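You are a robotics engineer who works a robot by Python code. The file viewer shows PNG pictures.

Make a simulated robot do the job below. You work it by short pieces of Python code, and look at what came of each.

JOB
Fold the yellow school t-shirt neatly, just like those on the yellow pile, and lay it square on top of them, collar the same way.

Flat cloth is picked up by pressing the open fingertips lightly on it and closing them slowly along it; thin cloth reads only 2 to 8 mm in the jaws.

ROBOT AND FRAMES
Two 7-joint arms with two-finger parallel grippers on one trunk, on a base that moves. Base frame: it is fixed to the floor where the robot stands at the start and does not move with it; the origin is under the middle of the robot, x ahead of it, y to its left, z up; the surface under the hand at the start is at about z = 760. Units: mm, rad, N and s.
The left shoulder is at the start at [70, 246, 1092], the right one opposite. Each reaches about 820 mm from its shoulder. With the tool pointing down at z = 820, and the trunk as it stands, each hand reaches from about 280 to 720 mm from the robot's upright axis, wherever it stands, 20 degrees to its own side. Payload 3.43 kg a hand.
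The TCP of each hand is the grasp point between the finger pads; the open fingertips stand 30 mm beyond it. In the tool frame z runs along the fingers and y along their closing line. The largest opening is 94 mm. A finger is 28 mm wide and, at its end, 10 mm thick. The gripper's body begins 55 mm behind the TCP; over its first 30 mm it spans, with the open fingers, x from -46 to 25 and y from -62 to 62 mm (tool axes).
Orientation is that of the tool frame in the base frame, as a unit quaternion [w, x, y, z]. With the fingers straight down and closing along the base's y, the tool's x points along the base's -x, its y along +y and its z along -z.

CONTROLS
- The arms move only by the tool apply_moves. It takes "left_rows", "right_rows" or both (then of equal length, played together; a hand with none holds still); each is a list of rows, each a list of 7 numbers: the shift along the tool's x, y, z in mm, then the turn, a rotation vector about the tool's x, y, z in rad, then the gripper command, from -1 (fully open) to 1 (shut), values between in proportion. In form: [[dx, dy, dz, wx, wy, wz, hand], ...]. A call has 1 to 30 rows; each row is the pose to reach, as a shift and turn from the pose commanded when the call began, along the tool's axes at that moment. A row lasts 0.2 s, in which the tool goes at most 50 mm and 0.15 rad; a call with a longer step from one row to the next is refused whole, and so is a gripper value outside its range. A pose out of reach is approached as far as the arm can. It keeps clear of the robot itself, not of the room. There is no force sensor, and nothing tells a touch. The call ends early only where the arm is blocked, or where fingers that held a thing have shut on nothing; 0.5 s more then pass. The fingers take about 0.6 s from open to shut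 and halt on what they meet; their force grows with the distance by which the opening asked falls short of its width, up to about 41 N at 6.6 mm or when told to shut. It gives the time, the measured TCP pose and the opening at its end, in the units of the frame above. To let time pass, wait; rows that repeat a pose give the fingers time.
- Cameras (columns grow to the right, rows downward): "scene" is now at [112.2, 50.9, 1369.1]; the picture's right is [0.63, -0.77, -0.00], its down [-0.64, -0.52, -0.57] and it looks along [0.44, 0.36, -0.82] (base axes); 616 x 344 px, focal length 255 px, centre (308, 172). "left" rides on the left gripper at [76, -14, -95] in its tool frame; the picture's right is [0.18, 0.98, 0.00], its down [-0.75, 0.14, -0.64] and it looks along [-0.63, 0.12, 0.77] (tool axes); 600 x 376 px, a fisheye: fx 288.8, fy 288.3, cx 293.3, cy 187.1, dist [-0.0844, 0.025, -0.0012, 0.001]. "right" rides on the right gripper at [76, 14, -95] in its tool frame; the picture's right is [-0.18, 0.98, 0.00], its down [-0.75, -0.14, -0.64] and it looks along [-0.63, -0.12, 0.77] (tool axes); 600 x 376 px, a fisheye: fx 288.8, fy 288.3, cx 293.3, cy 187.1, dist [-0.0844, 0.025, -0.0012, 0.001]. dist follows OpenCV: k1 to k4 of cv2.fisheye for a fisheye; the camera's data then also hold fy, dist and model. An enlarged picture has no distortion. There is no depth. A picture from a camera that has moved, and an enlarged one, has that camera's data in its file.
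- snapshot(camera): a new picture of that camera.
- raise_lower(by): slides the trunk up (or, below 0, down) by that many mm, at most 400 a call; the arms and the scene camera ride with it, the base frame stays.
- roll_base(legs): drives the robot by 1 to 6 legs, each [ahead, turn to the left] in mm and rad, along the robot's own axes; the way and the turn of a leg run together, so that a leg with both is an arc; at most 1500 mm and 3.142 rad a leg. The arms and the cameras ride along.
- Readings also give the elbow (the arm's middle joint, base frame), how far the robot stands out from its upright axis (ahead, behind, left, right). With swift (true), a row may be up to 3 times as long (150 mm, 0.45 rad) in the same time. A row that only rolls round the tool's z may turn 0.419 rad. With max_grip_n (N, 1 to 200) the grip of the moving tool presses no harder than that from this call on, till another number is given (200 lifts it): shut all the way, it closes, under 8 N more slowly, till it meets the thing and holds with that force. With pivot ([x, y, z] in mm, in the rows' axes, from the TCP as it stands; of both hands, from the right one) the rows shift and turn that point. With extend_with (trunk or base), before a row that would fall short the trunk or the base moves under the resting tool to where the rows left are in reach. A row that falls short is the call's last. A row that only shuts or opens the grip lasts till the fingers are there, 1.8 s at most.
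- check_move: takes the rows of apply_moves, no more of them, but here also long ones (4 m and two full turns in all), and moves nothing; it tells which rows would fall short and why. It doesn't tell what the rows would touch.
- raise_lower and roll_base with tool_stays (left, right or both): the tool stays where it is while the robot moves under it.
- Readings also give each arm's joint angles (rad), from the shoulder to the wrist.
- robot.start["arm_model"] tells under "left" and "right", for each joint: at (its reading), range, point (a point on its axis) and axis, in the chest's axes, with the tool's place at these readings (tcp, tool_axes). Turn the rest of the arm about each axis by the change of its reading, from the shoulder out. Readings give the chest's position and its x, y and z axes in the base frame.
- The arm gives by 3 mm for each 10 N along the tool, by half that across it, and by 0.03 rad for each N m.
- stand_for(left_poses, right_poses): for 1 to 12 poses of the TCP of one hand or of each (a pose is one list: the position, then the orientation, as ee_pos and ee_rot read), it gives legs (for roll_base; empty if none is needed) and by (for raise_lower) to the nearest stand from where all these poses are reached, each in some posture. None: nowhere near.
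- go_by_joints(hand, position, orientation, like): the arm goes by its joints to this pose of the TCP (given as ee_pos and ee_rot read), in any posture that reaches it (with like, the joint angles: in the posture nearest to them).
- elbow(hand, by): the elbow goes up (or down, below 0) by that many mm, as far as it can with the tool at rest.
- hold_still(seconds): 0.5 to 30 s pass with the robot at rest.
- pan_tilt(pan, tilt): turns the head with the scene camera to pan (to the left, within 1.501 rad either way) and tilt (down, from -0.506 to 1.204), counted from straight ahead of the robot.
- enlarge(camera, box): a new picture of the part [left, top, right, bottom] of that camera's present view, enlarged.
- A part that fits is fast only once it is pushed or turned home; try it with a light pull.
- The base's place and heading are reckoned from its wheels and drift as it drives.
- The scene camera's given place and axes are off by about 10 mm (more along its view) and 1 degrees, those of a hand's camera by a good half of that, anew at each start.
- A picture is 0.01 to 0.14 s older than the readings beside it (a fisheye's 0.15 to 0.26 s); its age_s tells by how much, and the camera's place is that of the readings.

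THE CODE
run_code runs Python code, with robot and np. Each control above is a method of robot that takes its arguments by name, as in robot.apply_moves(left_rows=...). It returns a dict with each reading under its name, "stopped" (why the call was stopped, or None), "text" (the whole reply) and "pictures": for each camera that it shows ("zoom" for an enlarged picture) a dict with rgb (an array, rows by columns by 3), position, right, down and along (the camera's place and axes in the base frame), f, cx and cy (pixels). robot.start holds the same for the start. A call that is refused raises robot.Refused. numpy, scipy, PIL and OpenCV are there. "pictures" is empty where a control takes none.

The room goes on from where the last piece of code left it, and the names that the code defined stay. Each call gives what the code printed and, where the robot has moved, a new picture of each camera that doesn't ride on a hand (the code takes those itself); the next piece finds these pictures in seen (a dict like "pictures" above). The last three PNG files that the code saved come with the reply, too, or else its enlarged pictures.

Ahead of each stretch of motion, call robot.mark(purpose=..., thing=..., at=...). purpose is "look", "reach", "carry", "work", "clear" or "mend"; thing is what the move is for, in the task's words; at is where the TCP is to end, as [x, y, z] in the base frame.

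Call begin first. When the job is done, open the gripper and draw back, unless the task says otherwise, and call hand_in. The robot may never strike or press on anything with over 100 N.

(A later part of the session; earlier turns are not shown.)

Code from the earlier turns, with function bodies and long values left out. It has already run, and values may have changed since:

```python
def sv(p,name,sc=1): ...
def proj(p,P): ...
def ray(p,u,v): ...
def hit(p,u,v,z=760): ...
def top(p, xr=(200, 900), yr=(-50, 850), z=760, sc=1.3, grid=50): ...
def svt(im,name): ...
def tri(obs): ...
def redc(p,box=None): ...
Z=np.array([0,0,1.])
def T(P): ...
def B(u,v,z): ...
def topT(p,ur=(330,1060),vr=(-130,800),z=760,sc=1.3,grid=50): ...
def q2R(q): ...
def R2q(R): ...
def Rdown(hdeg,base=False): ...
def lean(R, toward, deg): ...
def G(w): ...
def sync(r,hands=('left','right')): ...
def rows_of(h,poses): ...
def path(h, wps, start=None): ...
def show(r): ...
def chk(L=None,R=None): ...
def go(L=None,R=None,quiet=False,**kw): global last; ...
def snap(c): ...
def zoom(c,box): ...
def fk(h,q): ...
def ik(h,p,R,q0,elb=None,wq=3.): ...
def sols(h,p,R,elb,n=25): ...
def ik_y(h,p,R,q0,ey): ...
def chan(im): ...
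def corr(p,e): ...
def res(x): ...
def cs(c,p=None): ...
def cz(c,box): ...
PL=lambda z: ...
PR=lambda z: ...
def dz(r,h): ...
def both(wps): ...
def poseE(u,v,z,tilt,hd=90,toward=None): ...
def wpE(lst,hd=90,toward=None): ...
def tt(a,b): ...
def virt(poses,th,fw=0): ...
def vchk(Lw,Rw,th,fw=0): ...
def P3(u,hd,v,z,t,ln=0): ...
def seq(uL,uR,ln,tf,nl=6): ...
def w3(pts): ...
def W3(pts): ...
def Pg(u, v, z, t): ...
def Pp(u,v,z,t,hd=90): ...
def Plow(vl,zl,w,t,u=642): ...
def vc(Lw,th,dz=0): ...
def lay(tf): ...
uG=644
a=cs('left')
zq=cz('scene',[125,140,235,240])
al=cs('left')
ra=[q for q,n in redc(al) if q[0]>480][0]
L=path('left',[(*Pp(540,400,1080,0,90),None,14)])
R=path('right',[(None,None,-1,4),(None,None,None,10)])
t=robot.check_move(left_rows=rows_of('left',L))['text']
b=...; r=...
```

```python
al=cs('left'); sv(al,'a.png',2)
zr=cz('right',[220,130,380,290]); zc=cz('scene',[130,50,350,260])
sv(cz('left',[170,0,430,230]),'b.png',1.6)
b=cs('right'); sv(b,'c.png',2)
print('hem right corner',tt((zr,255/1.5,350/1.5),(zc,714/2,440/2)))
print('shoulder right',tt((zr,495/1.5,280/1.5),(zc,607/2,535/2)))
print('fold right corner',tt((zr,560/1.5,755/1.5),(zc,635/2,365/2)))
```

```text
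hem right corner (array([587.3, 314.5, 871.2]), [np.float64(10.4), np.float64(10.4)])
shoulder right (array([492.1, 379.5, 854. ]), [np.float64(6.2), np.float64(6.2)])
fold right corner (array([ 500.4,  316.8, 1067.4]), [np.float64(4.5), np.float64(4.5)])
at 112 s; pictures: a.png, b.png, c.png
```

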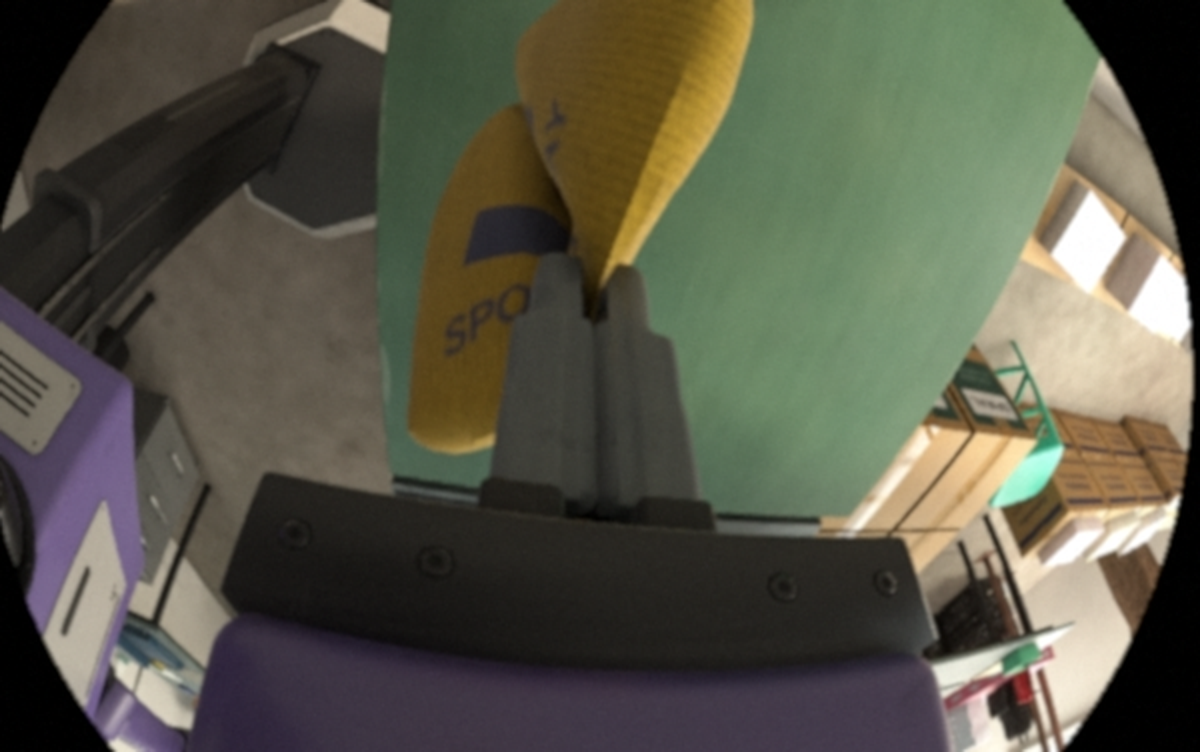

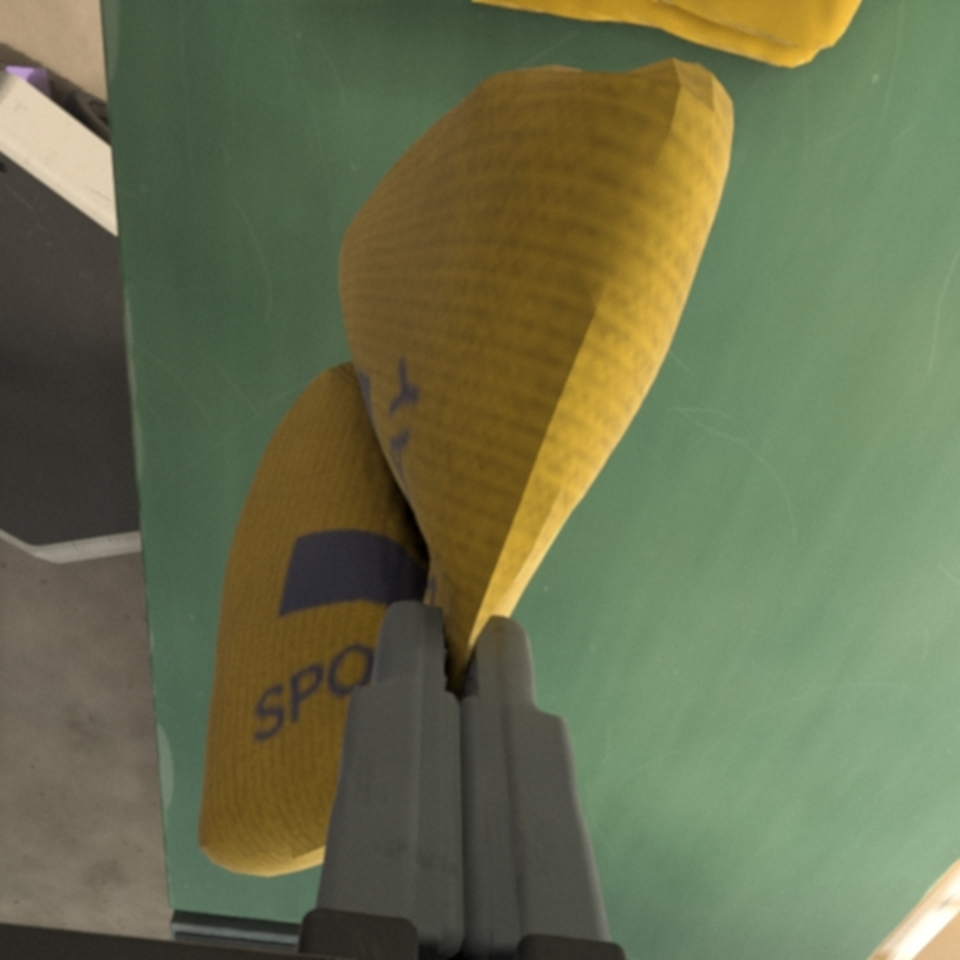

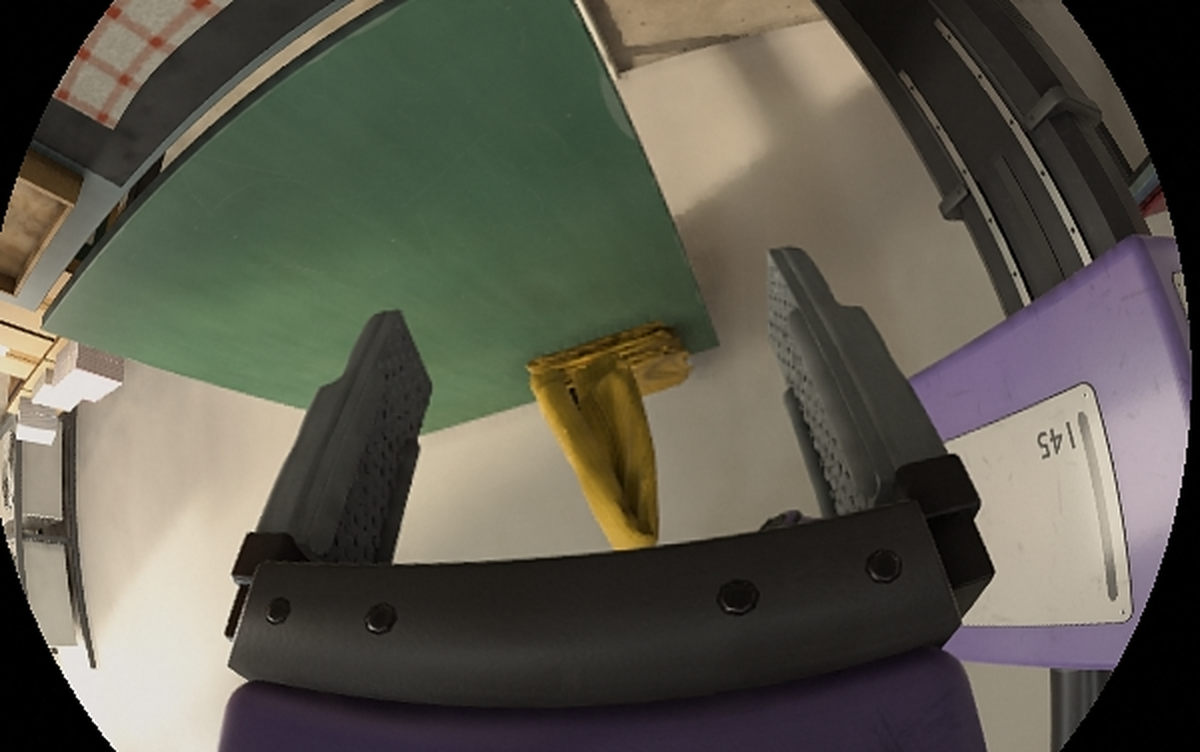

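```python
vP=618
W=[(*Pp(440,540,1078,0),None,4),(*Pp(402,vP,1065,0),None,3),(*Pp(402,vP,1022,0),None,2),(*Pp(448,vP,1014,0),None,2),(*Pp(498,vP,995,4),None,2)]
Wb=[(*Pp(555,vP,955,10),None,2),(*Pp(605,vP,905,17),None,2),(*Pp(642,vP,862,24),None,2),(*Pp(662,vP,835,28),None,2)]
t=robot.check_move(left_rows=rows_of('left',path('left',W+Wb)))['text']; print(t)
if 'every row' in t:
    r=go(path('left',W))
    sv(cs('left'),'a.png',2); sv(cz('right',[220,120,390,290]),'b.png',1.5); sv(cz('scene',[60,70,280,260]),'c.png',2)
```

```text
left hand would fall short: row 6, 7, 8, 9, 10 (row 6: joint 2, 6 at its end (1 is at the shoulder); short by 21.0 mm and 0.0 rad; another posture of the arm reaches the last pose; with extend_with the robot looks for a place from which the rows are in reach)
at 112 s; pictures: scene
```

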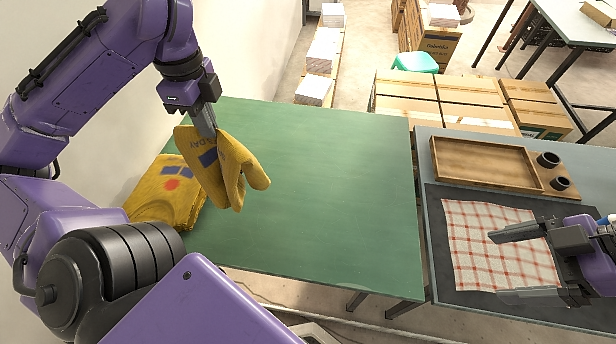

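```python
def vtest(W,dth,dz=0):
    w=[(virt([(p,R_,0)],dth)[0][0]-dz*Z,virt([(p,R_,0)],dth)[0][1],g,n) for p,R_,g,n in W]
    print(dth,dz,robot.check_move(left_rows=rows_of('left',path('left',w)))['text'][:200])
def WW(tf): return [(*Pp(402,vP,1065,0),None,4),(*Pp(402,vP,1022,0),None,2),(*Pp(448,vP,1014,0),None,2),(*Pp(498,vP,995,3),None,2),(*Pp(555,vP,955,tf*.35),None,2),(*Pp(605,vP,905,tf*.6),None,2),(*Pp(642,vP,862,tf*.85),None,2),(*Pp(662,vP,835,tf),None,2),(*Pp(680,vP,845,tf-5),None,1)]
for dth,tf in [(6,27),(10,25),(14,23),(18,20)]: vtest(WW(tf),dth)
```

```text
6 0 every row is in reach
10 0 every row is in reach
14 0 every row is in reach
18 0 every row is in reach
at 112 s; pictures: scene
```

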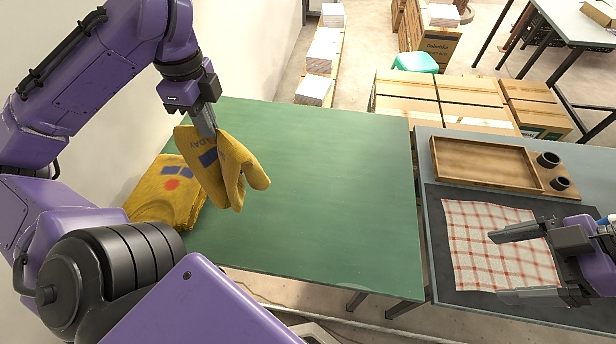

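```python
r=robot.roll_base(legs=[[0,float(np.radians(10))]]); last=r; sync(r); show(r)
W=[(*Pp(430,580,1076,0),None,4),(*Pp(402,vP,1060,0),None,2),(*Pp(402,vP,1022,0),None,2),(*Pp(448,vP,1014,0),None,2),(*Pp(498,vP,995,3),None,2)]
Wb=[(*Pp(555,vP,955,9),None,2),(*Pp(605,vP,905,15),None,2),(*Pp(642,vP,862,21),None,2),(*Pp(662,vP,835,25),None,2)]
t=robot.check_move(left_rows=rows_of('left',path('left',W+Wb)))['text']; print(t)
if 'every row' in t:
    r=go(path('left',W))
    sv(cs('left'),'a.png',2); sv(cz('right',[170,120,360,290]),'b.png',1.5); sv(cz('scene',[90,50,310,240]),'c.png',2)
```

```text
left uvz [ 493.   473.8 1109.7] err [0. 0. 0.] w 4.2 elbow [ 268.  662. 1136.] q [ 2.22  1.83  1.45  2.28 -0.05 -2.86  0.69]
right uvz [ 447.3  -95.1 1030. ] err [0. 0. 0.] w 94.0 elbow [ 175. -373. 1202.] q [1.83 1.08 1.33 1.99 1.82 1.5  1.68]
t 113.6 stopped None base [57.5, 173.0, -0.086] chest z 1167.1 out [510.0, 270.0, 600.0, 560.0]
every row is in reach
left uvz [ 499.4  617.7 1025.6] err [-0.1 -0.3  0.6] w 4.2 elbow [ 188.  662. 1128.] q [ 1.89  2.09  1.51  2.05 -0.68 -2.42 -0.41]
right uvz [ 446.9  -95.9 1029.9] err [-0.4 -0.8 -0.1] w 94.0 elbow [ 175. -373. 1202.] q [1.83 1.08 1.33 1.99 1.82 1.5  1.68]
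t 116.8 stopped None base [57.5, 173.0, -0.086] chest z 1167.5 out [510.0, 270.0, 650.0, 560.0]
at 117 s; pictures: scene, a.png, b.png, c.png
```

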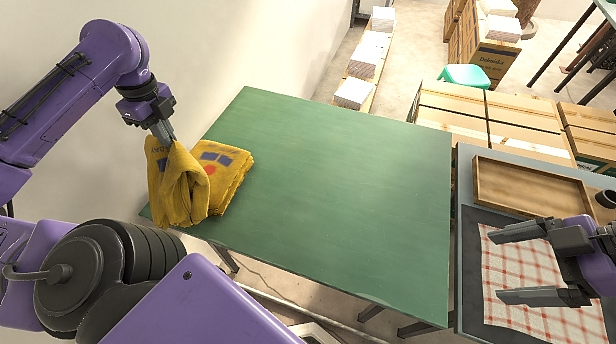

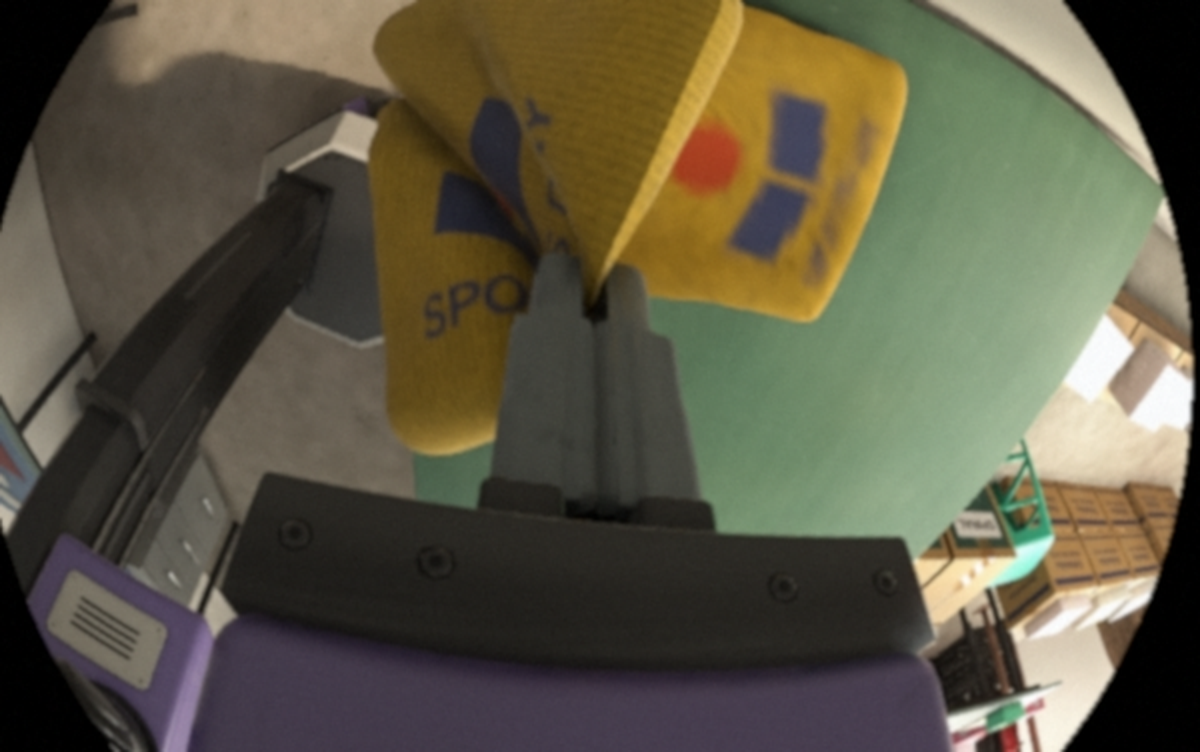

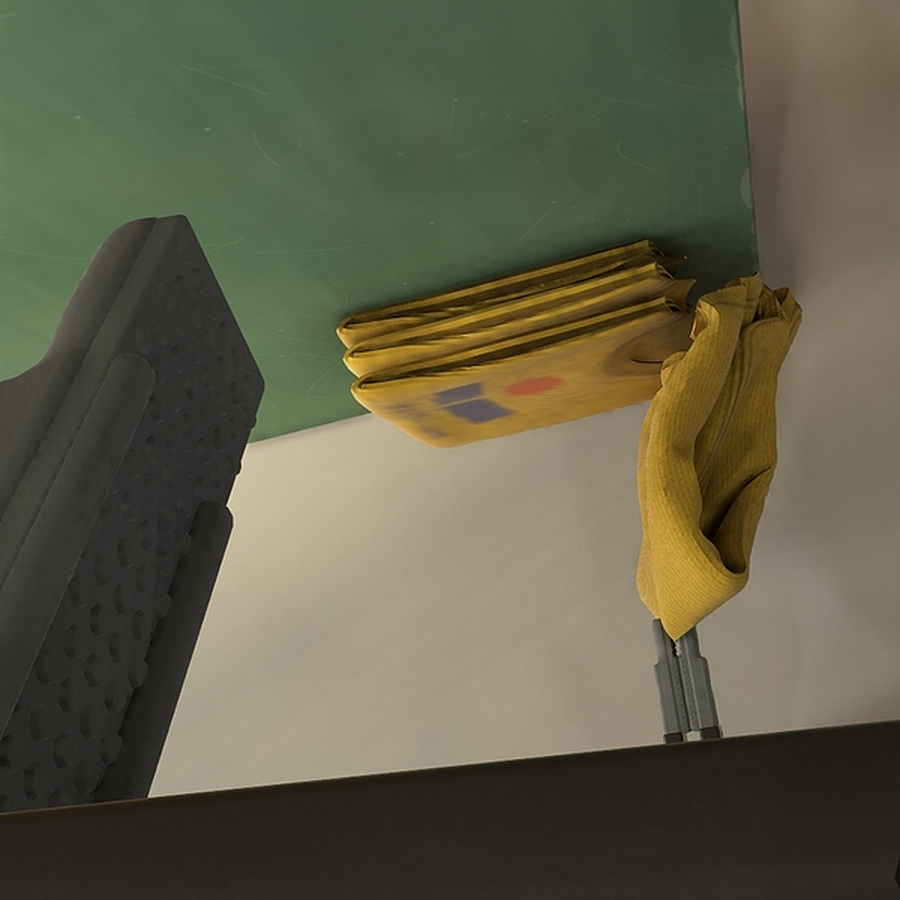

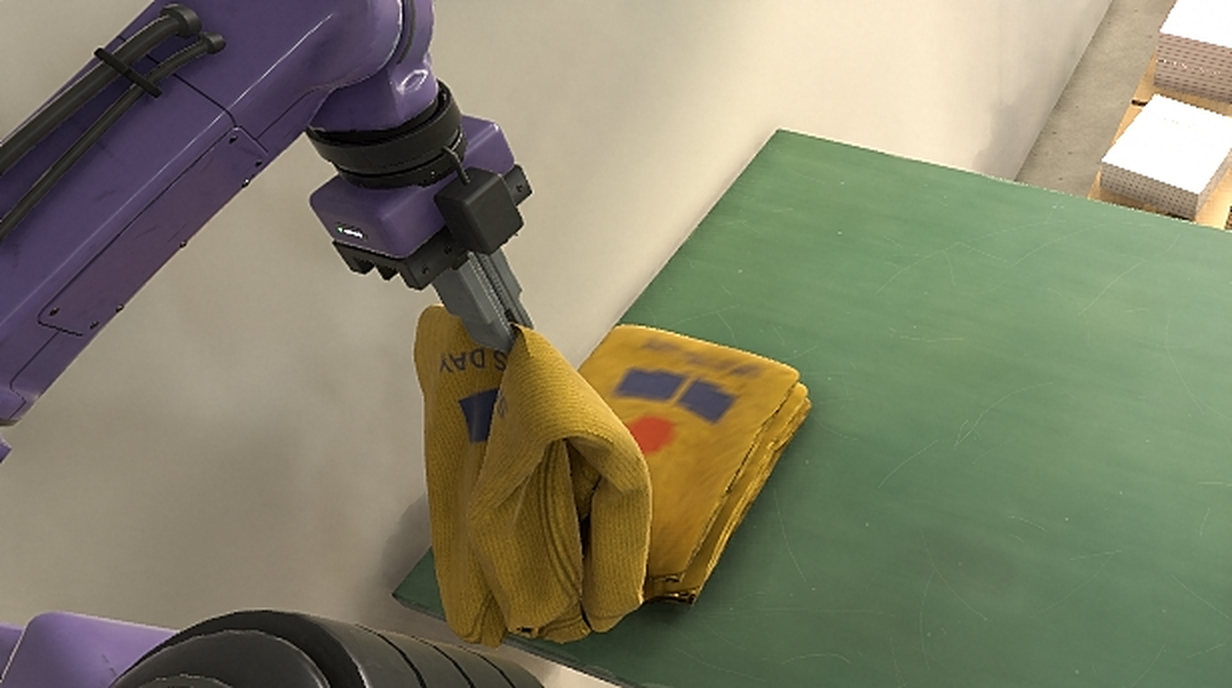

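```python
W=[(*Pp(530,vP,1000,6),None,2),(*Pp(578,vP,965,12),None,3),(*Pp(615,vP,915,18),None,3)]
t=robot.check_move(left_rows=rows_of('left',path('left',W)))['text']; print(t)
if 'every row' in t:
    r=go(path('left',W))
    sv(cs('left'),'a.png',2); sv(cz('right',[220,140,350,270]),'b.png',1.5); sv(cz('scene',[120,100,290,245]),'c.png',2)
```

```text
every row is in reach
left uvz [623.9 617.7 944.3] err [-0.3 -0.3  0.8] w 4.2 elbow [ 349.  638. 1167.] q [ 1.76  1.5   1.25  1.38 -0.73 -2.17 -0.66]
right uvz [ 447.   -95.9 1030. ] err [-0.3 -0.8  0. ] w 94.0 elbow [ 175. -373. 1202.] q [1.83 1.08 1.33 1.99 1.82 1.5  1.68]
t 119.4 stopped None base [57.5, 173.0, -0.086] chest z 1167.5 out [510.0, 270.0, 700.0, 560.0]
at 120 s; pictures: scene, a.png, b.png, c.png
```

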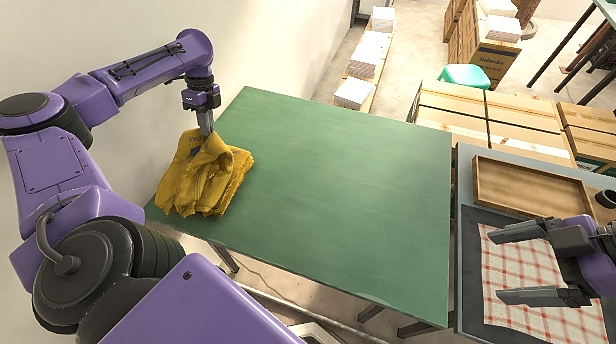

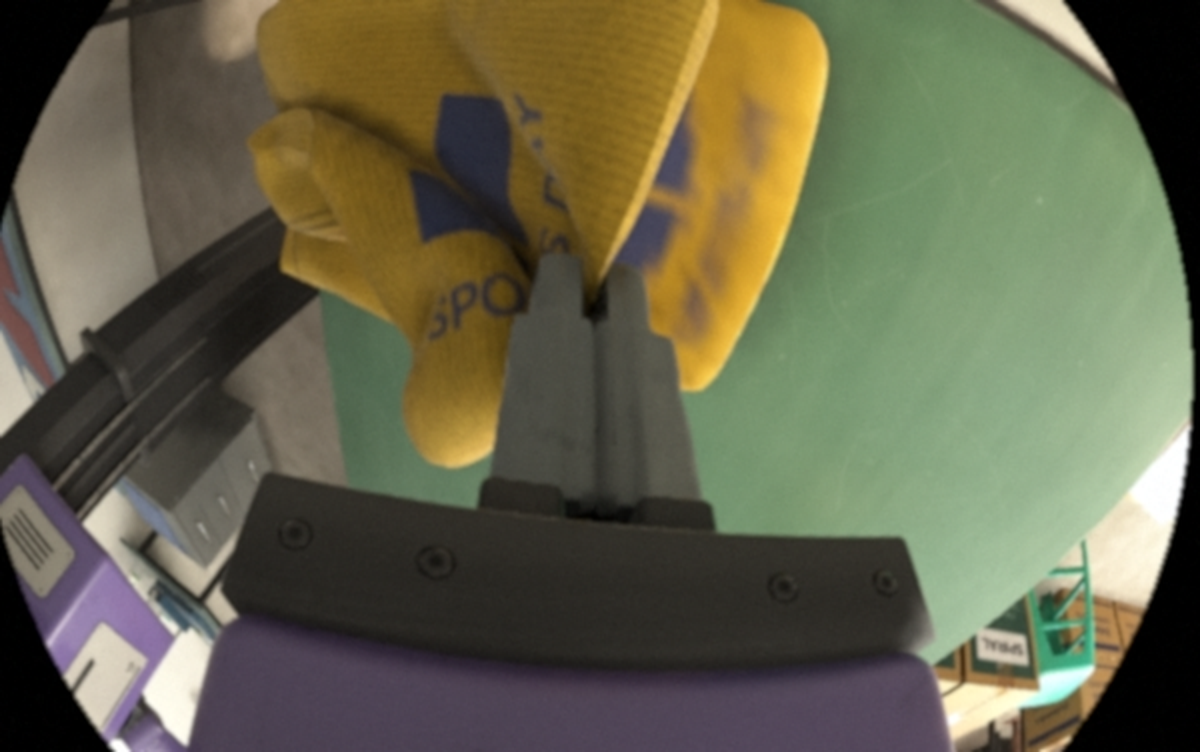

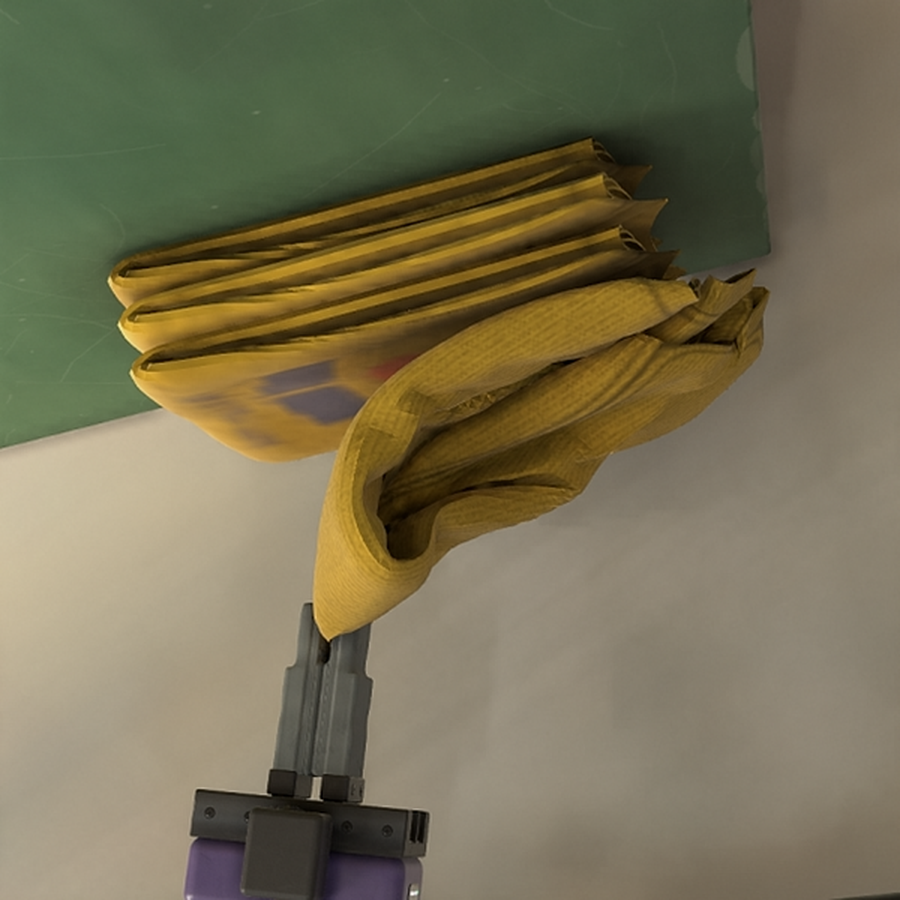

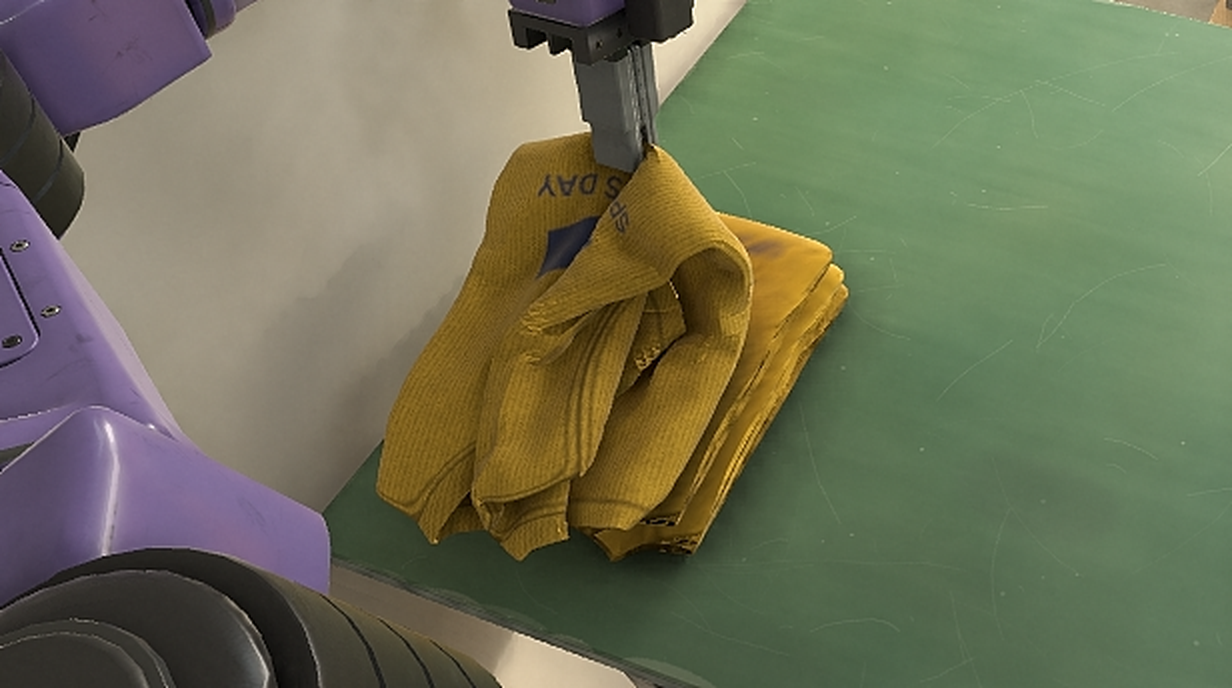

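```python
W=[(*Pp(645,vP-2,890,22,108),None,3),(*Pp(664,vP-2,862,25,108),None,2)]
t=robot.check_move(left_rows=rows_of('left',path('left',W)))['text']; print(t)
if 'every row' in t:
    r=go(path('left',W))
    sv(cs('left'),'a.png',2); sv(cz('right',[220,140,350,270]),'b.png',1.5); sv(cz('scene',[120,100,290,245]),'c.png',2)
```

```text
every row is in reach
left uvz [676.3 614.7 890. ] err [-0.4 -1.3  0.8] w 4.2 elbow [ 436.  573. 1156.] q [ 1.58  1.12  1.15  0.85 -0.59 -2.09 -0.58]
right uvz [ 447.  -96. 1030.] err [-0.3 -0.9  0. ] w 94.0 elbow [ 175. -373. 1203.] q [1.83 1.08 1.33 1.99 1.82 1.5  1.68]
t 121.1 stopped None base [57.5, 173.0, -0.086] chest z 1167.5 out [570.0, 270.0, 700.0, 560.0]
at 121 s; pictures: scene, a.png, b.png, c.png
```

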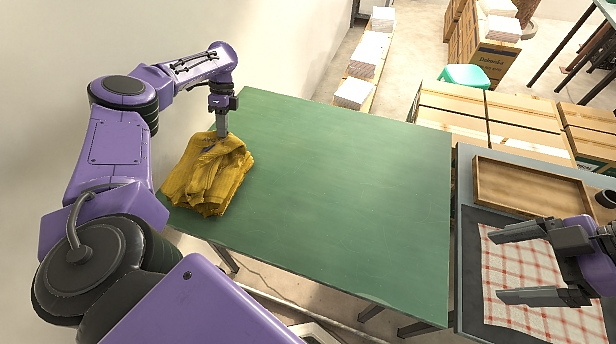

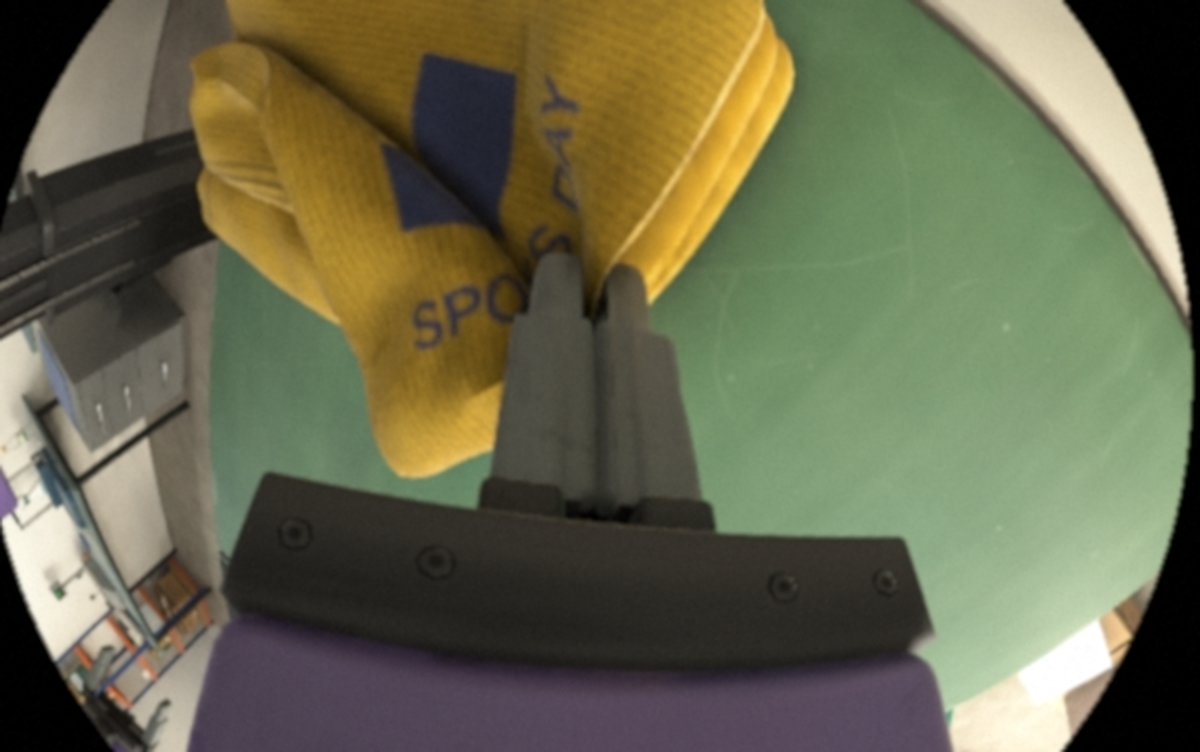

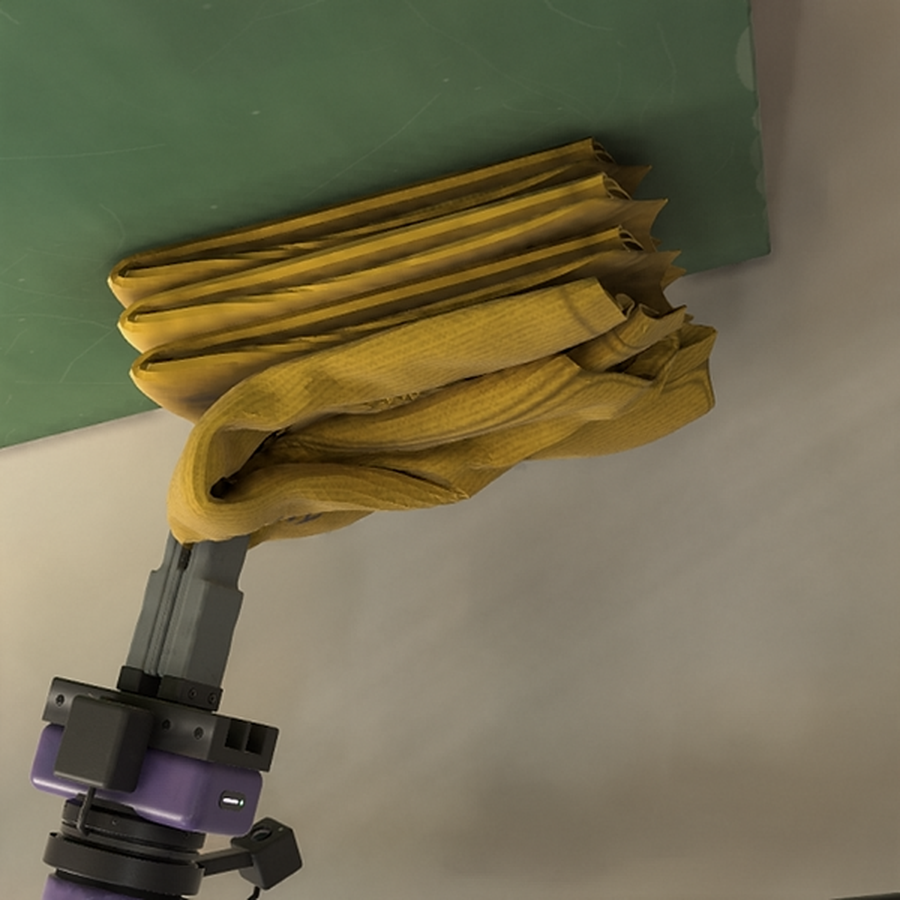

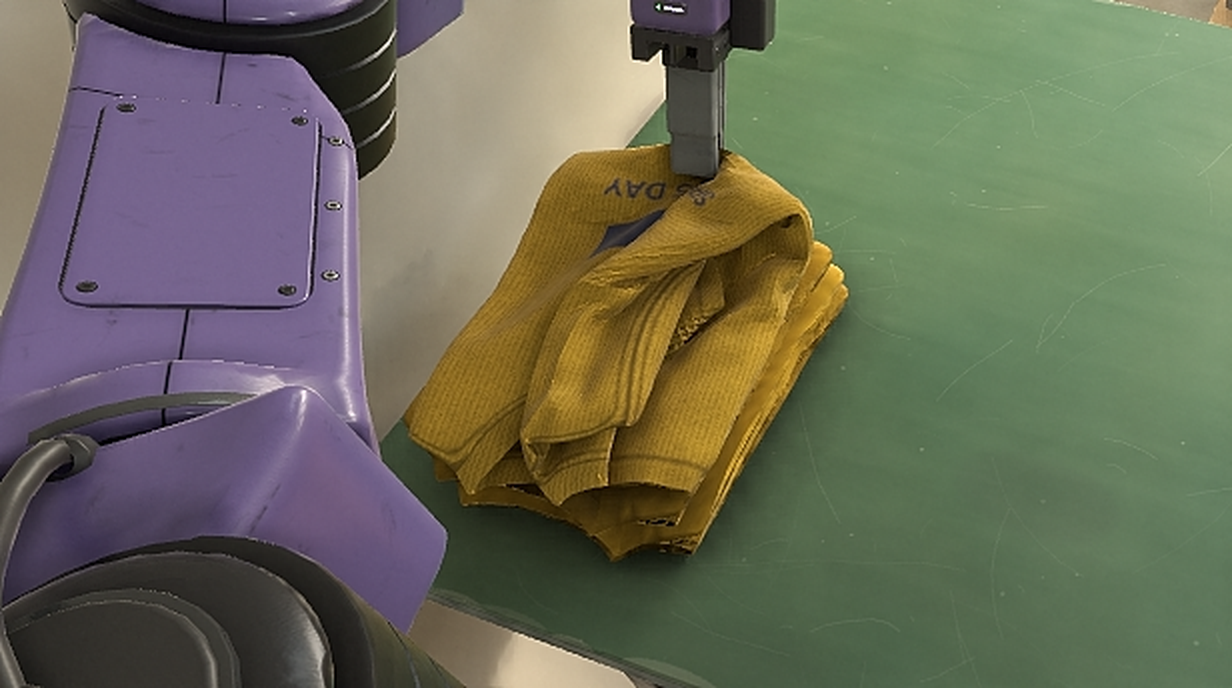

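```python
W=[(*Pp(663,vP-2,845,25,98),None,2),(*Pp(662,vP-2,835,25,94),None,2)]
Wr=[(*Pp(664,vP-2,836,25,94),G(14),1),(*Pp(672,vP-2,840,23,94),G(30),2),(*Pp(684,vP-2,860,18,92),None,2),(*Pp(660,vP-10,925,5,90),None,3)]
t=robot.check_move(left_rows=rows_of('left',path('left',W+Wr)))['text']; print(t)
if 'every row' in t:
    r=go(path('left',W))
    robot.mark(purpose='clear',thing='folded yellow t-shirt',at=[*Wr[-1][0]])
    r=go(path('left',Wr))
    al=cs('left'); sv(al,'a.png',2); zr=cz('right',[220,140,350,270]); sv(zr,'b.png',1.5); zc=cz('scene',[120,100,290,245]); sv(zc,'c.png',2)
```

```text
every row is in reach
left uvz [674.9 614.7 863.5] err [ 0.2 -1.3  1.3] w 4.0 elbow [ 440.  567. 1144.] q [ 1.5   1.09  1.17  0.8  -0.61 -2.02 -0.88]
right uvz [ 447.2  -96.1 1029.8] err [-0.1 -1.  -0.2] w 94.0 elbow [ 175. -373. 1203.] q [1.83 1.08 1.33 1.99 1.82 1.5  1.68]
t 122.4 stopped None base [57.5, 173.0, -0.086] chest z 1167.5 out [570.0, 270.0, 710.0, 560.0]
left uvz [662.4 606.9 955.3] err [-0.2 -1.1  0.4] w 30.0 elbow [ 345.  640. 1168.] q [ 1.75  1.52  1.32  1.43 -0.92 -1.93 -0.75]
right uvz [ 447.1  -95.8 1029.8] err [-0.1 -0.7 -0.2] w 94.0 elbow [ 175. -373. 1202.] q [1.83 1.08 1.33 1.99 1.82 1.5  1.68]
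t 124.5 stopped None base [57.5, 173.0, -0.086] chest z 1167.3 out [510.0, 270.0, 690.0, 560.0]
at 125 s; pictures: scene, a.png, b.png, c.png
```

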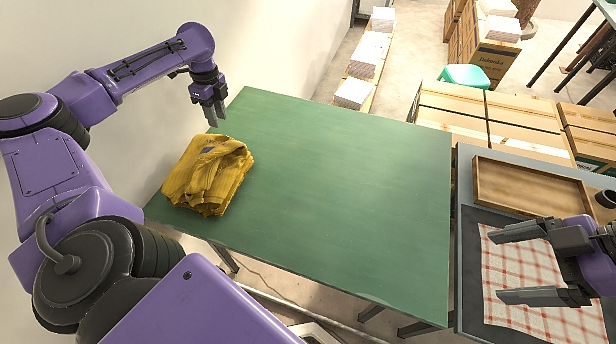

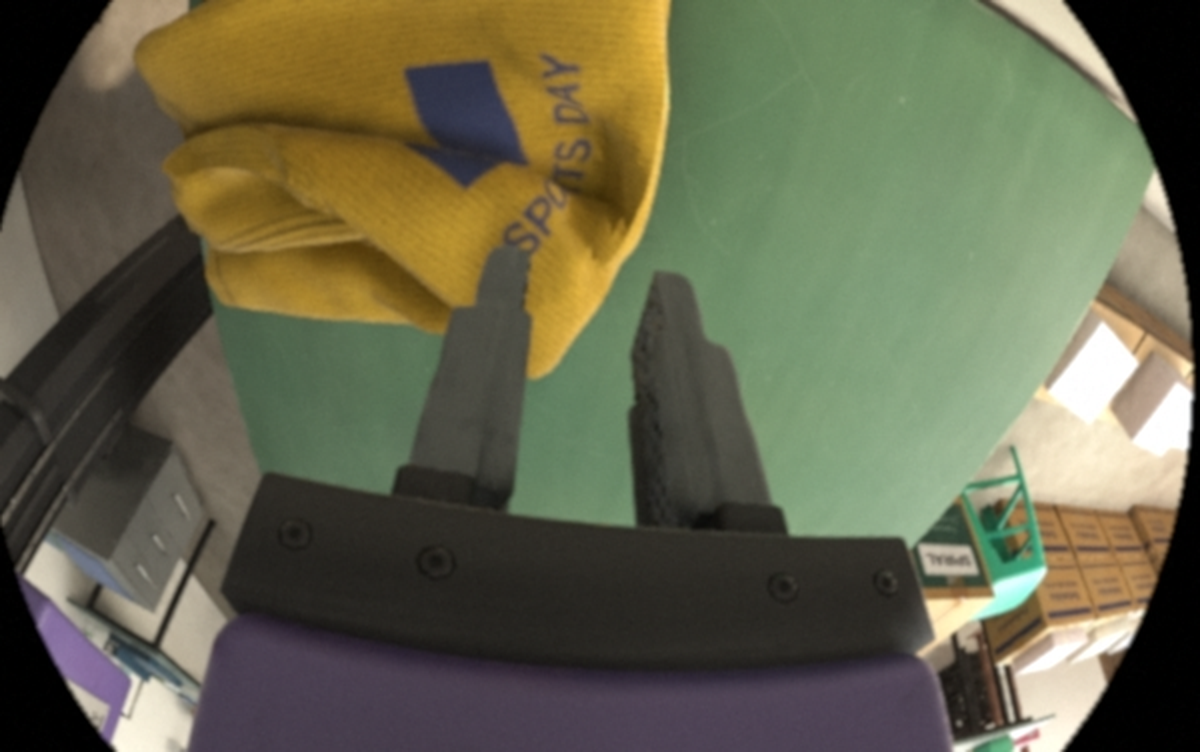

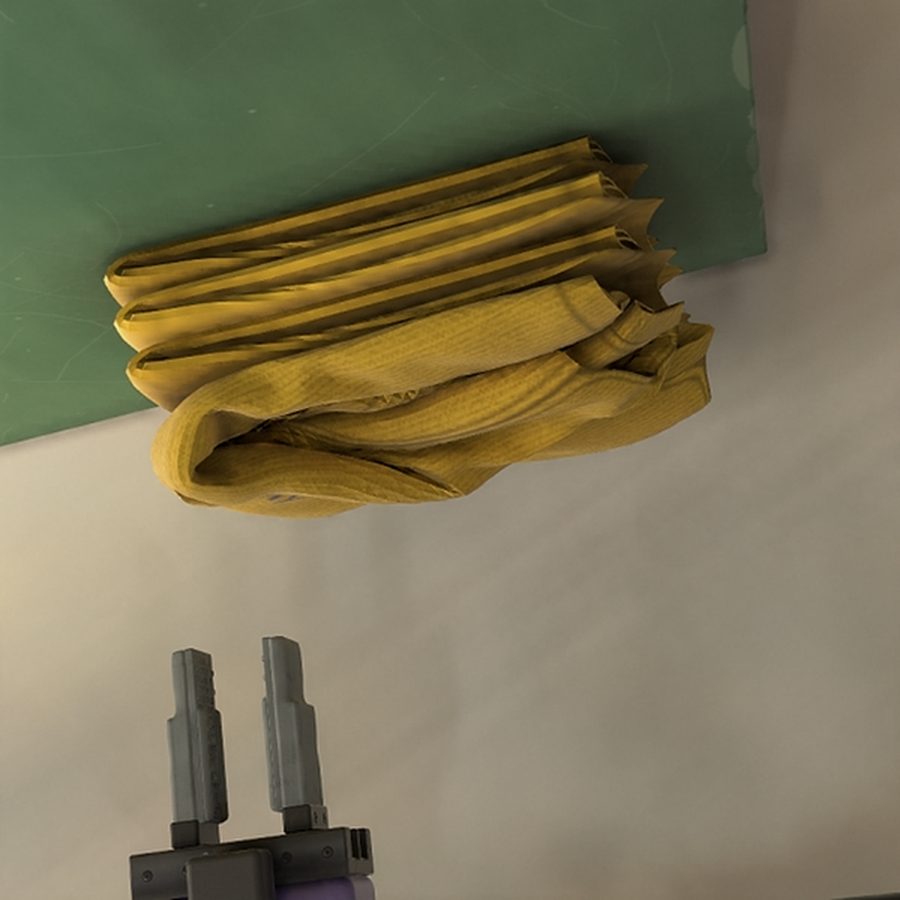

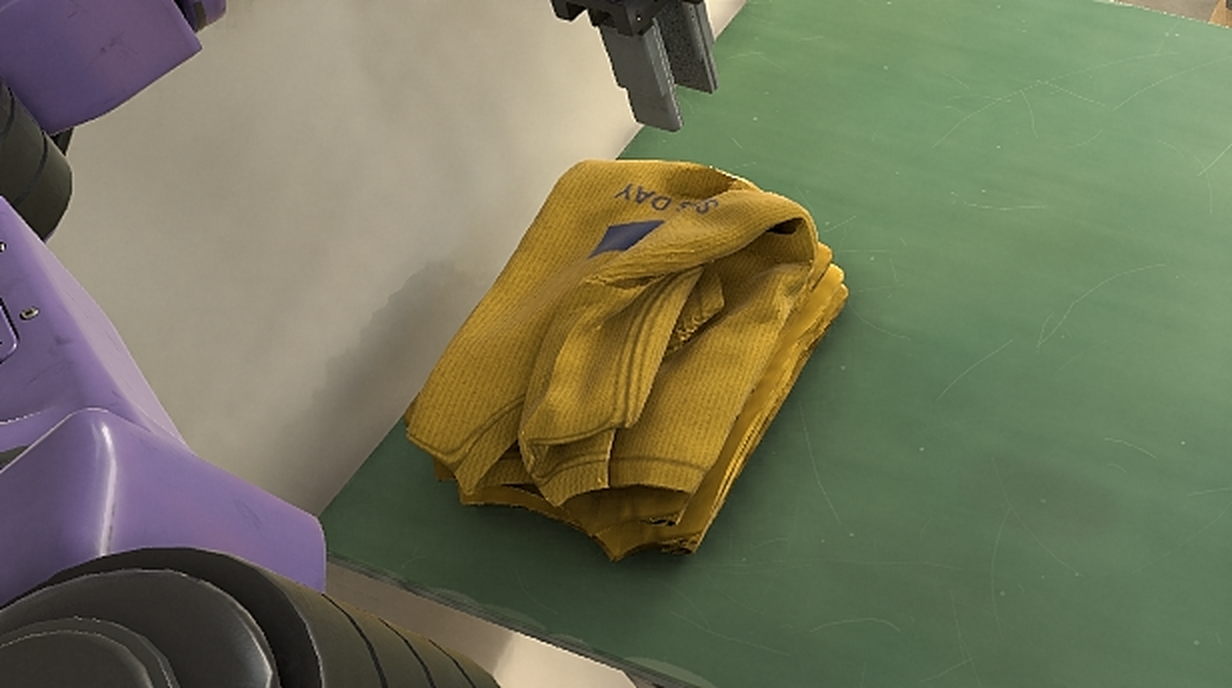

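```python
zc2=cz('scene',[155,140,250,225]); sv(zc2,'a.png',2)
zl2=cz('left',[60,0,260,190]); sv(zl2,'b.png',1.7)
svt(np.hstack([topT(p,ur=(390,730),vr=(470,780),z=840,sc=1.9,grid=25) for p in (zc2,zl2)]),'c.png')
```

```text
at 125 s; pictures: a.png, b.png, c.png
```

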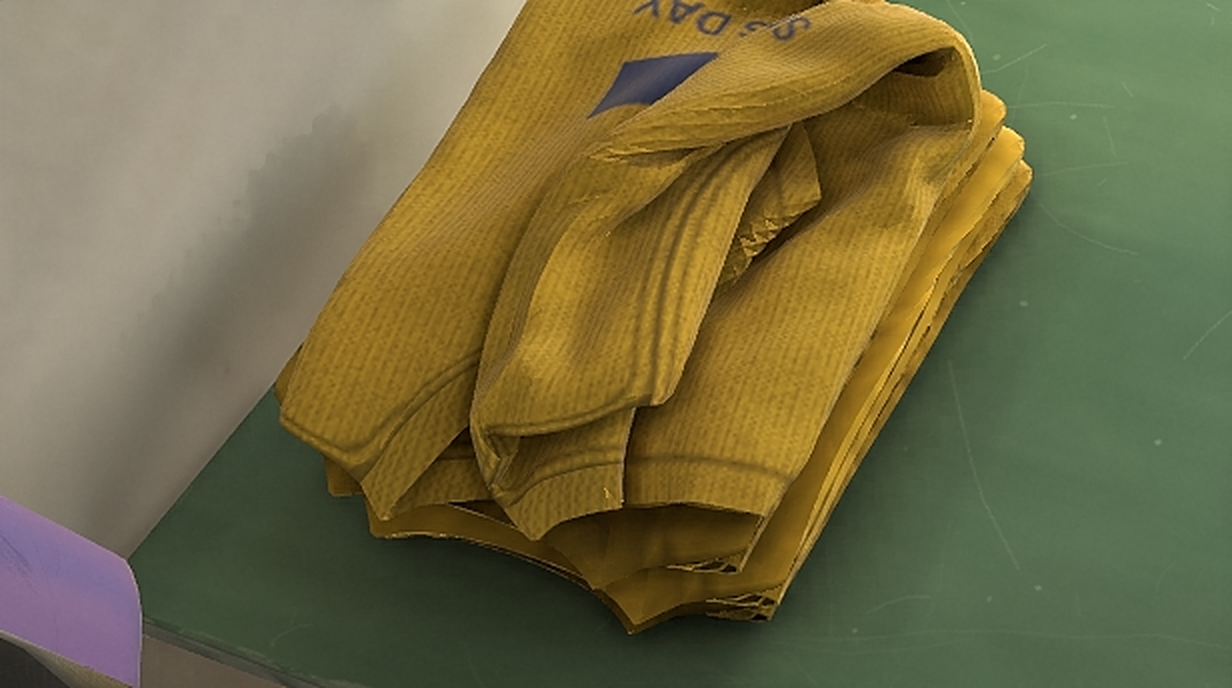

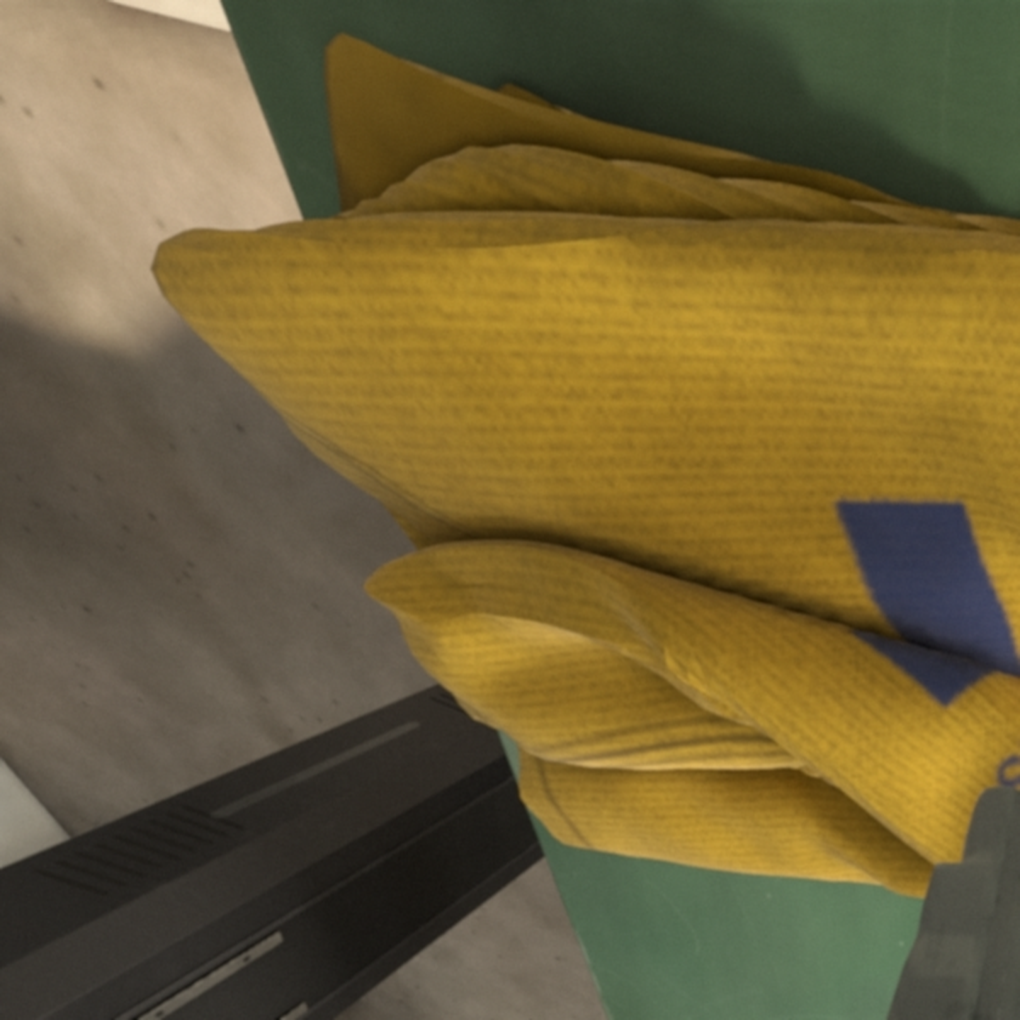

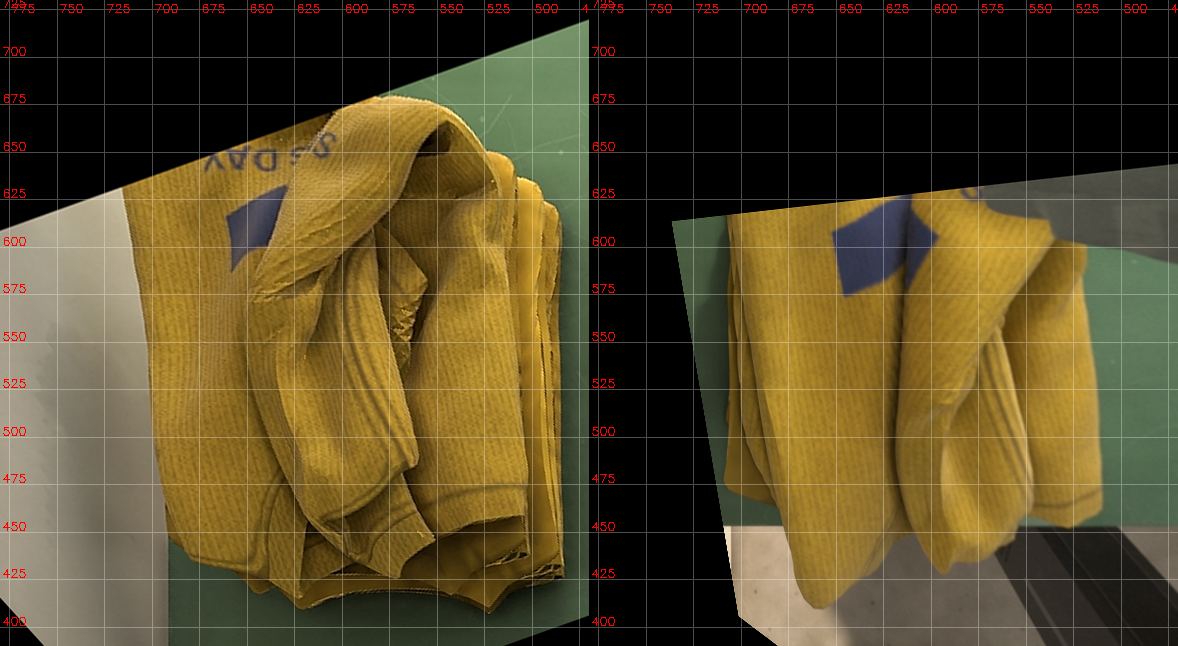

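```python
def t3(c=None,r_=None,l=None):
    o=[]
    if c: o.append((zc2,c[0]/2,c[1]/2))
    if r_: o.append((zr,r_[0]/1.5,r_[1]/1.5))
    if l: o.append((zl2,l[0]/1.7,l[1]/1.7))
    X,e=tri(o); return np.round(T(X)),np.array(e)
print('L shoulder',t3((280,415),(708,400),(155,265)))
print('R shoulder',t3((480,430),(660,380),(368,585)),t3((480,430),None,(368,585)))
print('R tip',t3((535,540),(683,303)))
print('L tip',t3((382,520),(712,325)))
print('kink',t3((595,155),(462,495),(668,665)))
print('armhole',t3((668,402),(563,352)))
print('hem R',t3((768,515),(590,276)))
print('neck spine',t3((624,503),(637,303)))
print('fold R',t3((950,52),(195,475)))
print('book corner',t3((588,116),None,(838,502)),t3((717,53),None,(1015,670)))
print('pile corner',t3((740,570),(640,246)))
```

```text
L shoulder (array([432., 665., 858.]), array([1.2, 1.4, 0.5]))
R shoulder (array([450., 602., 858.]), array([2. , 2.2, 1.7])) (array([448., 601., 857.]), array([1.1, 1.1]))
R tip (array([431., 576., 832.]), array([2.8, 2.8]))
L tip (array([421., 630., 830.]), array([2.6, 2.6]))
kink (array([548., 610., 885.]), array([2.4, 3.1, 1.1]))
armhole (array([486., 555., 847.]), array([2.4, 2.4]))
hem R (array([465., 508., 832.]), array([2.4, 2.4]))
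neck spine (array([451., 555., 834.]), array([1.6, 1.6]))
fold R (array([646., 528., 867.]), array([2.5, 2.5]))
book corner (array([580., 648., 853.]), array([0.3, 0.3])) (array([626., 618., 853.]), array([2.9, 2.9]))
pile corner (array([445., 509., 825.]), array([0.6, 0.6]))
at 125 s; pictures: none, as the robot has not moved
```

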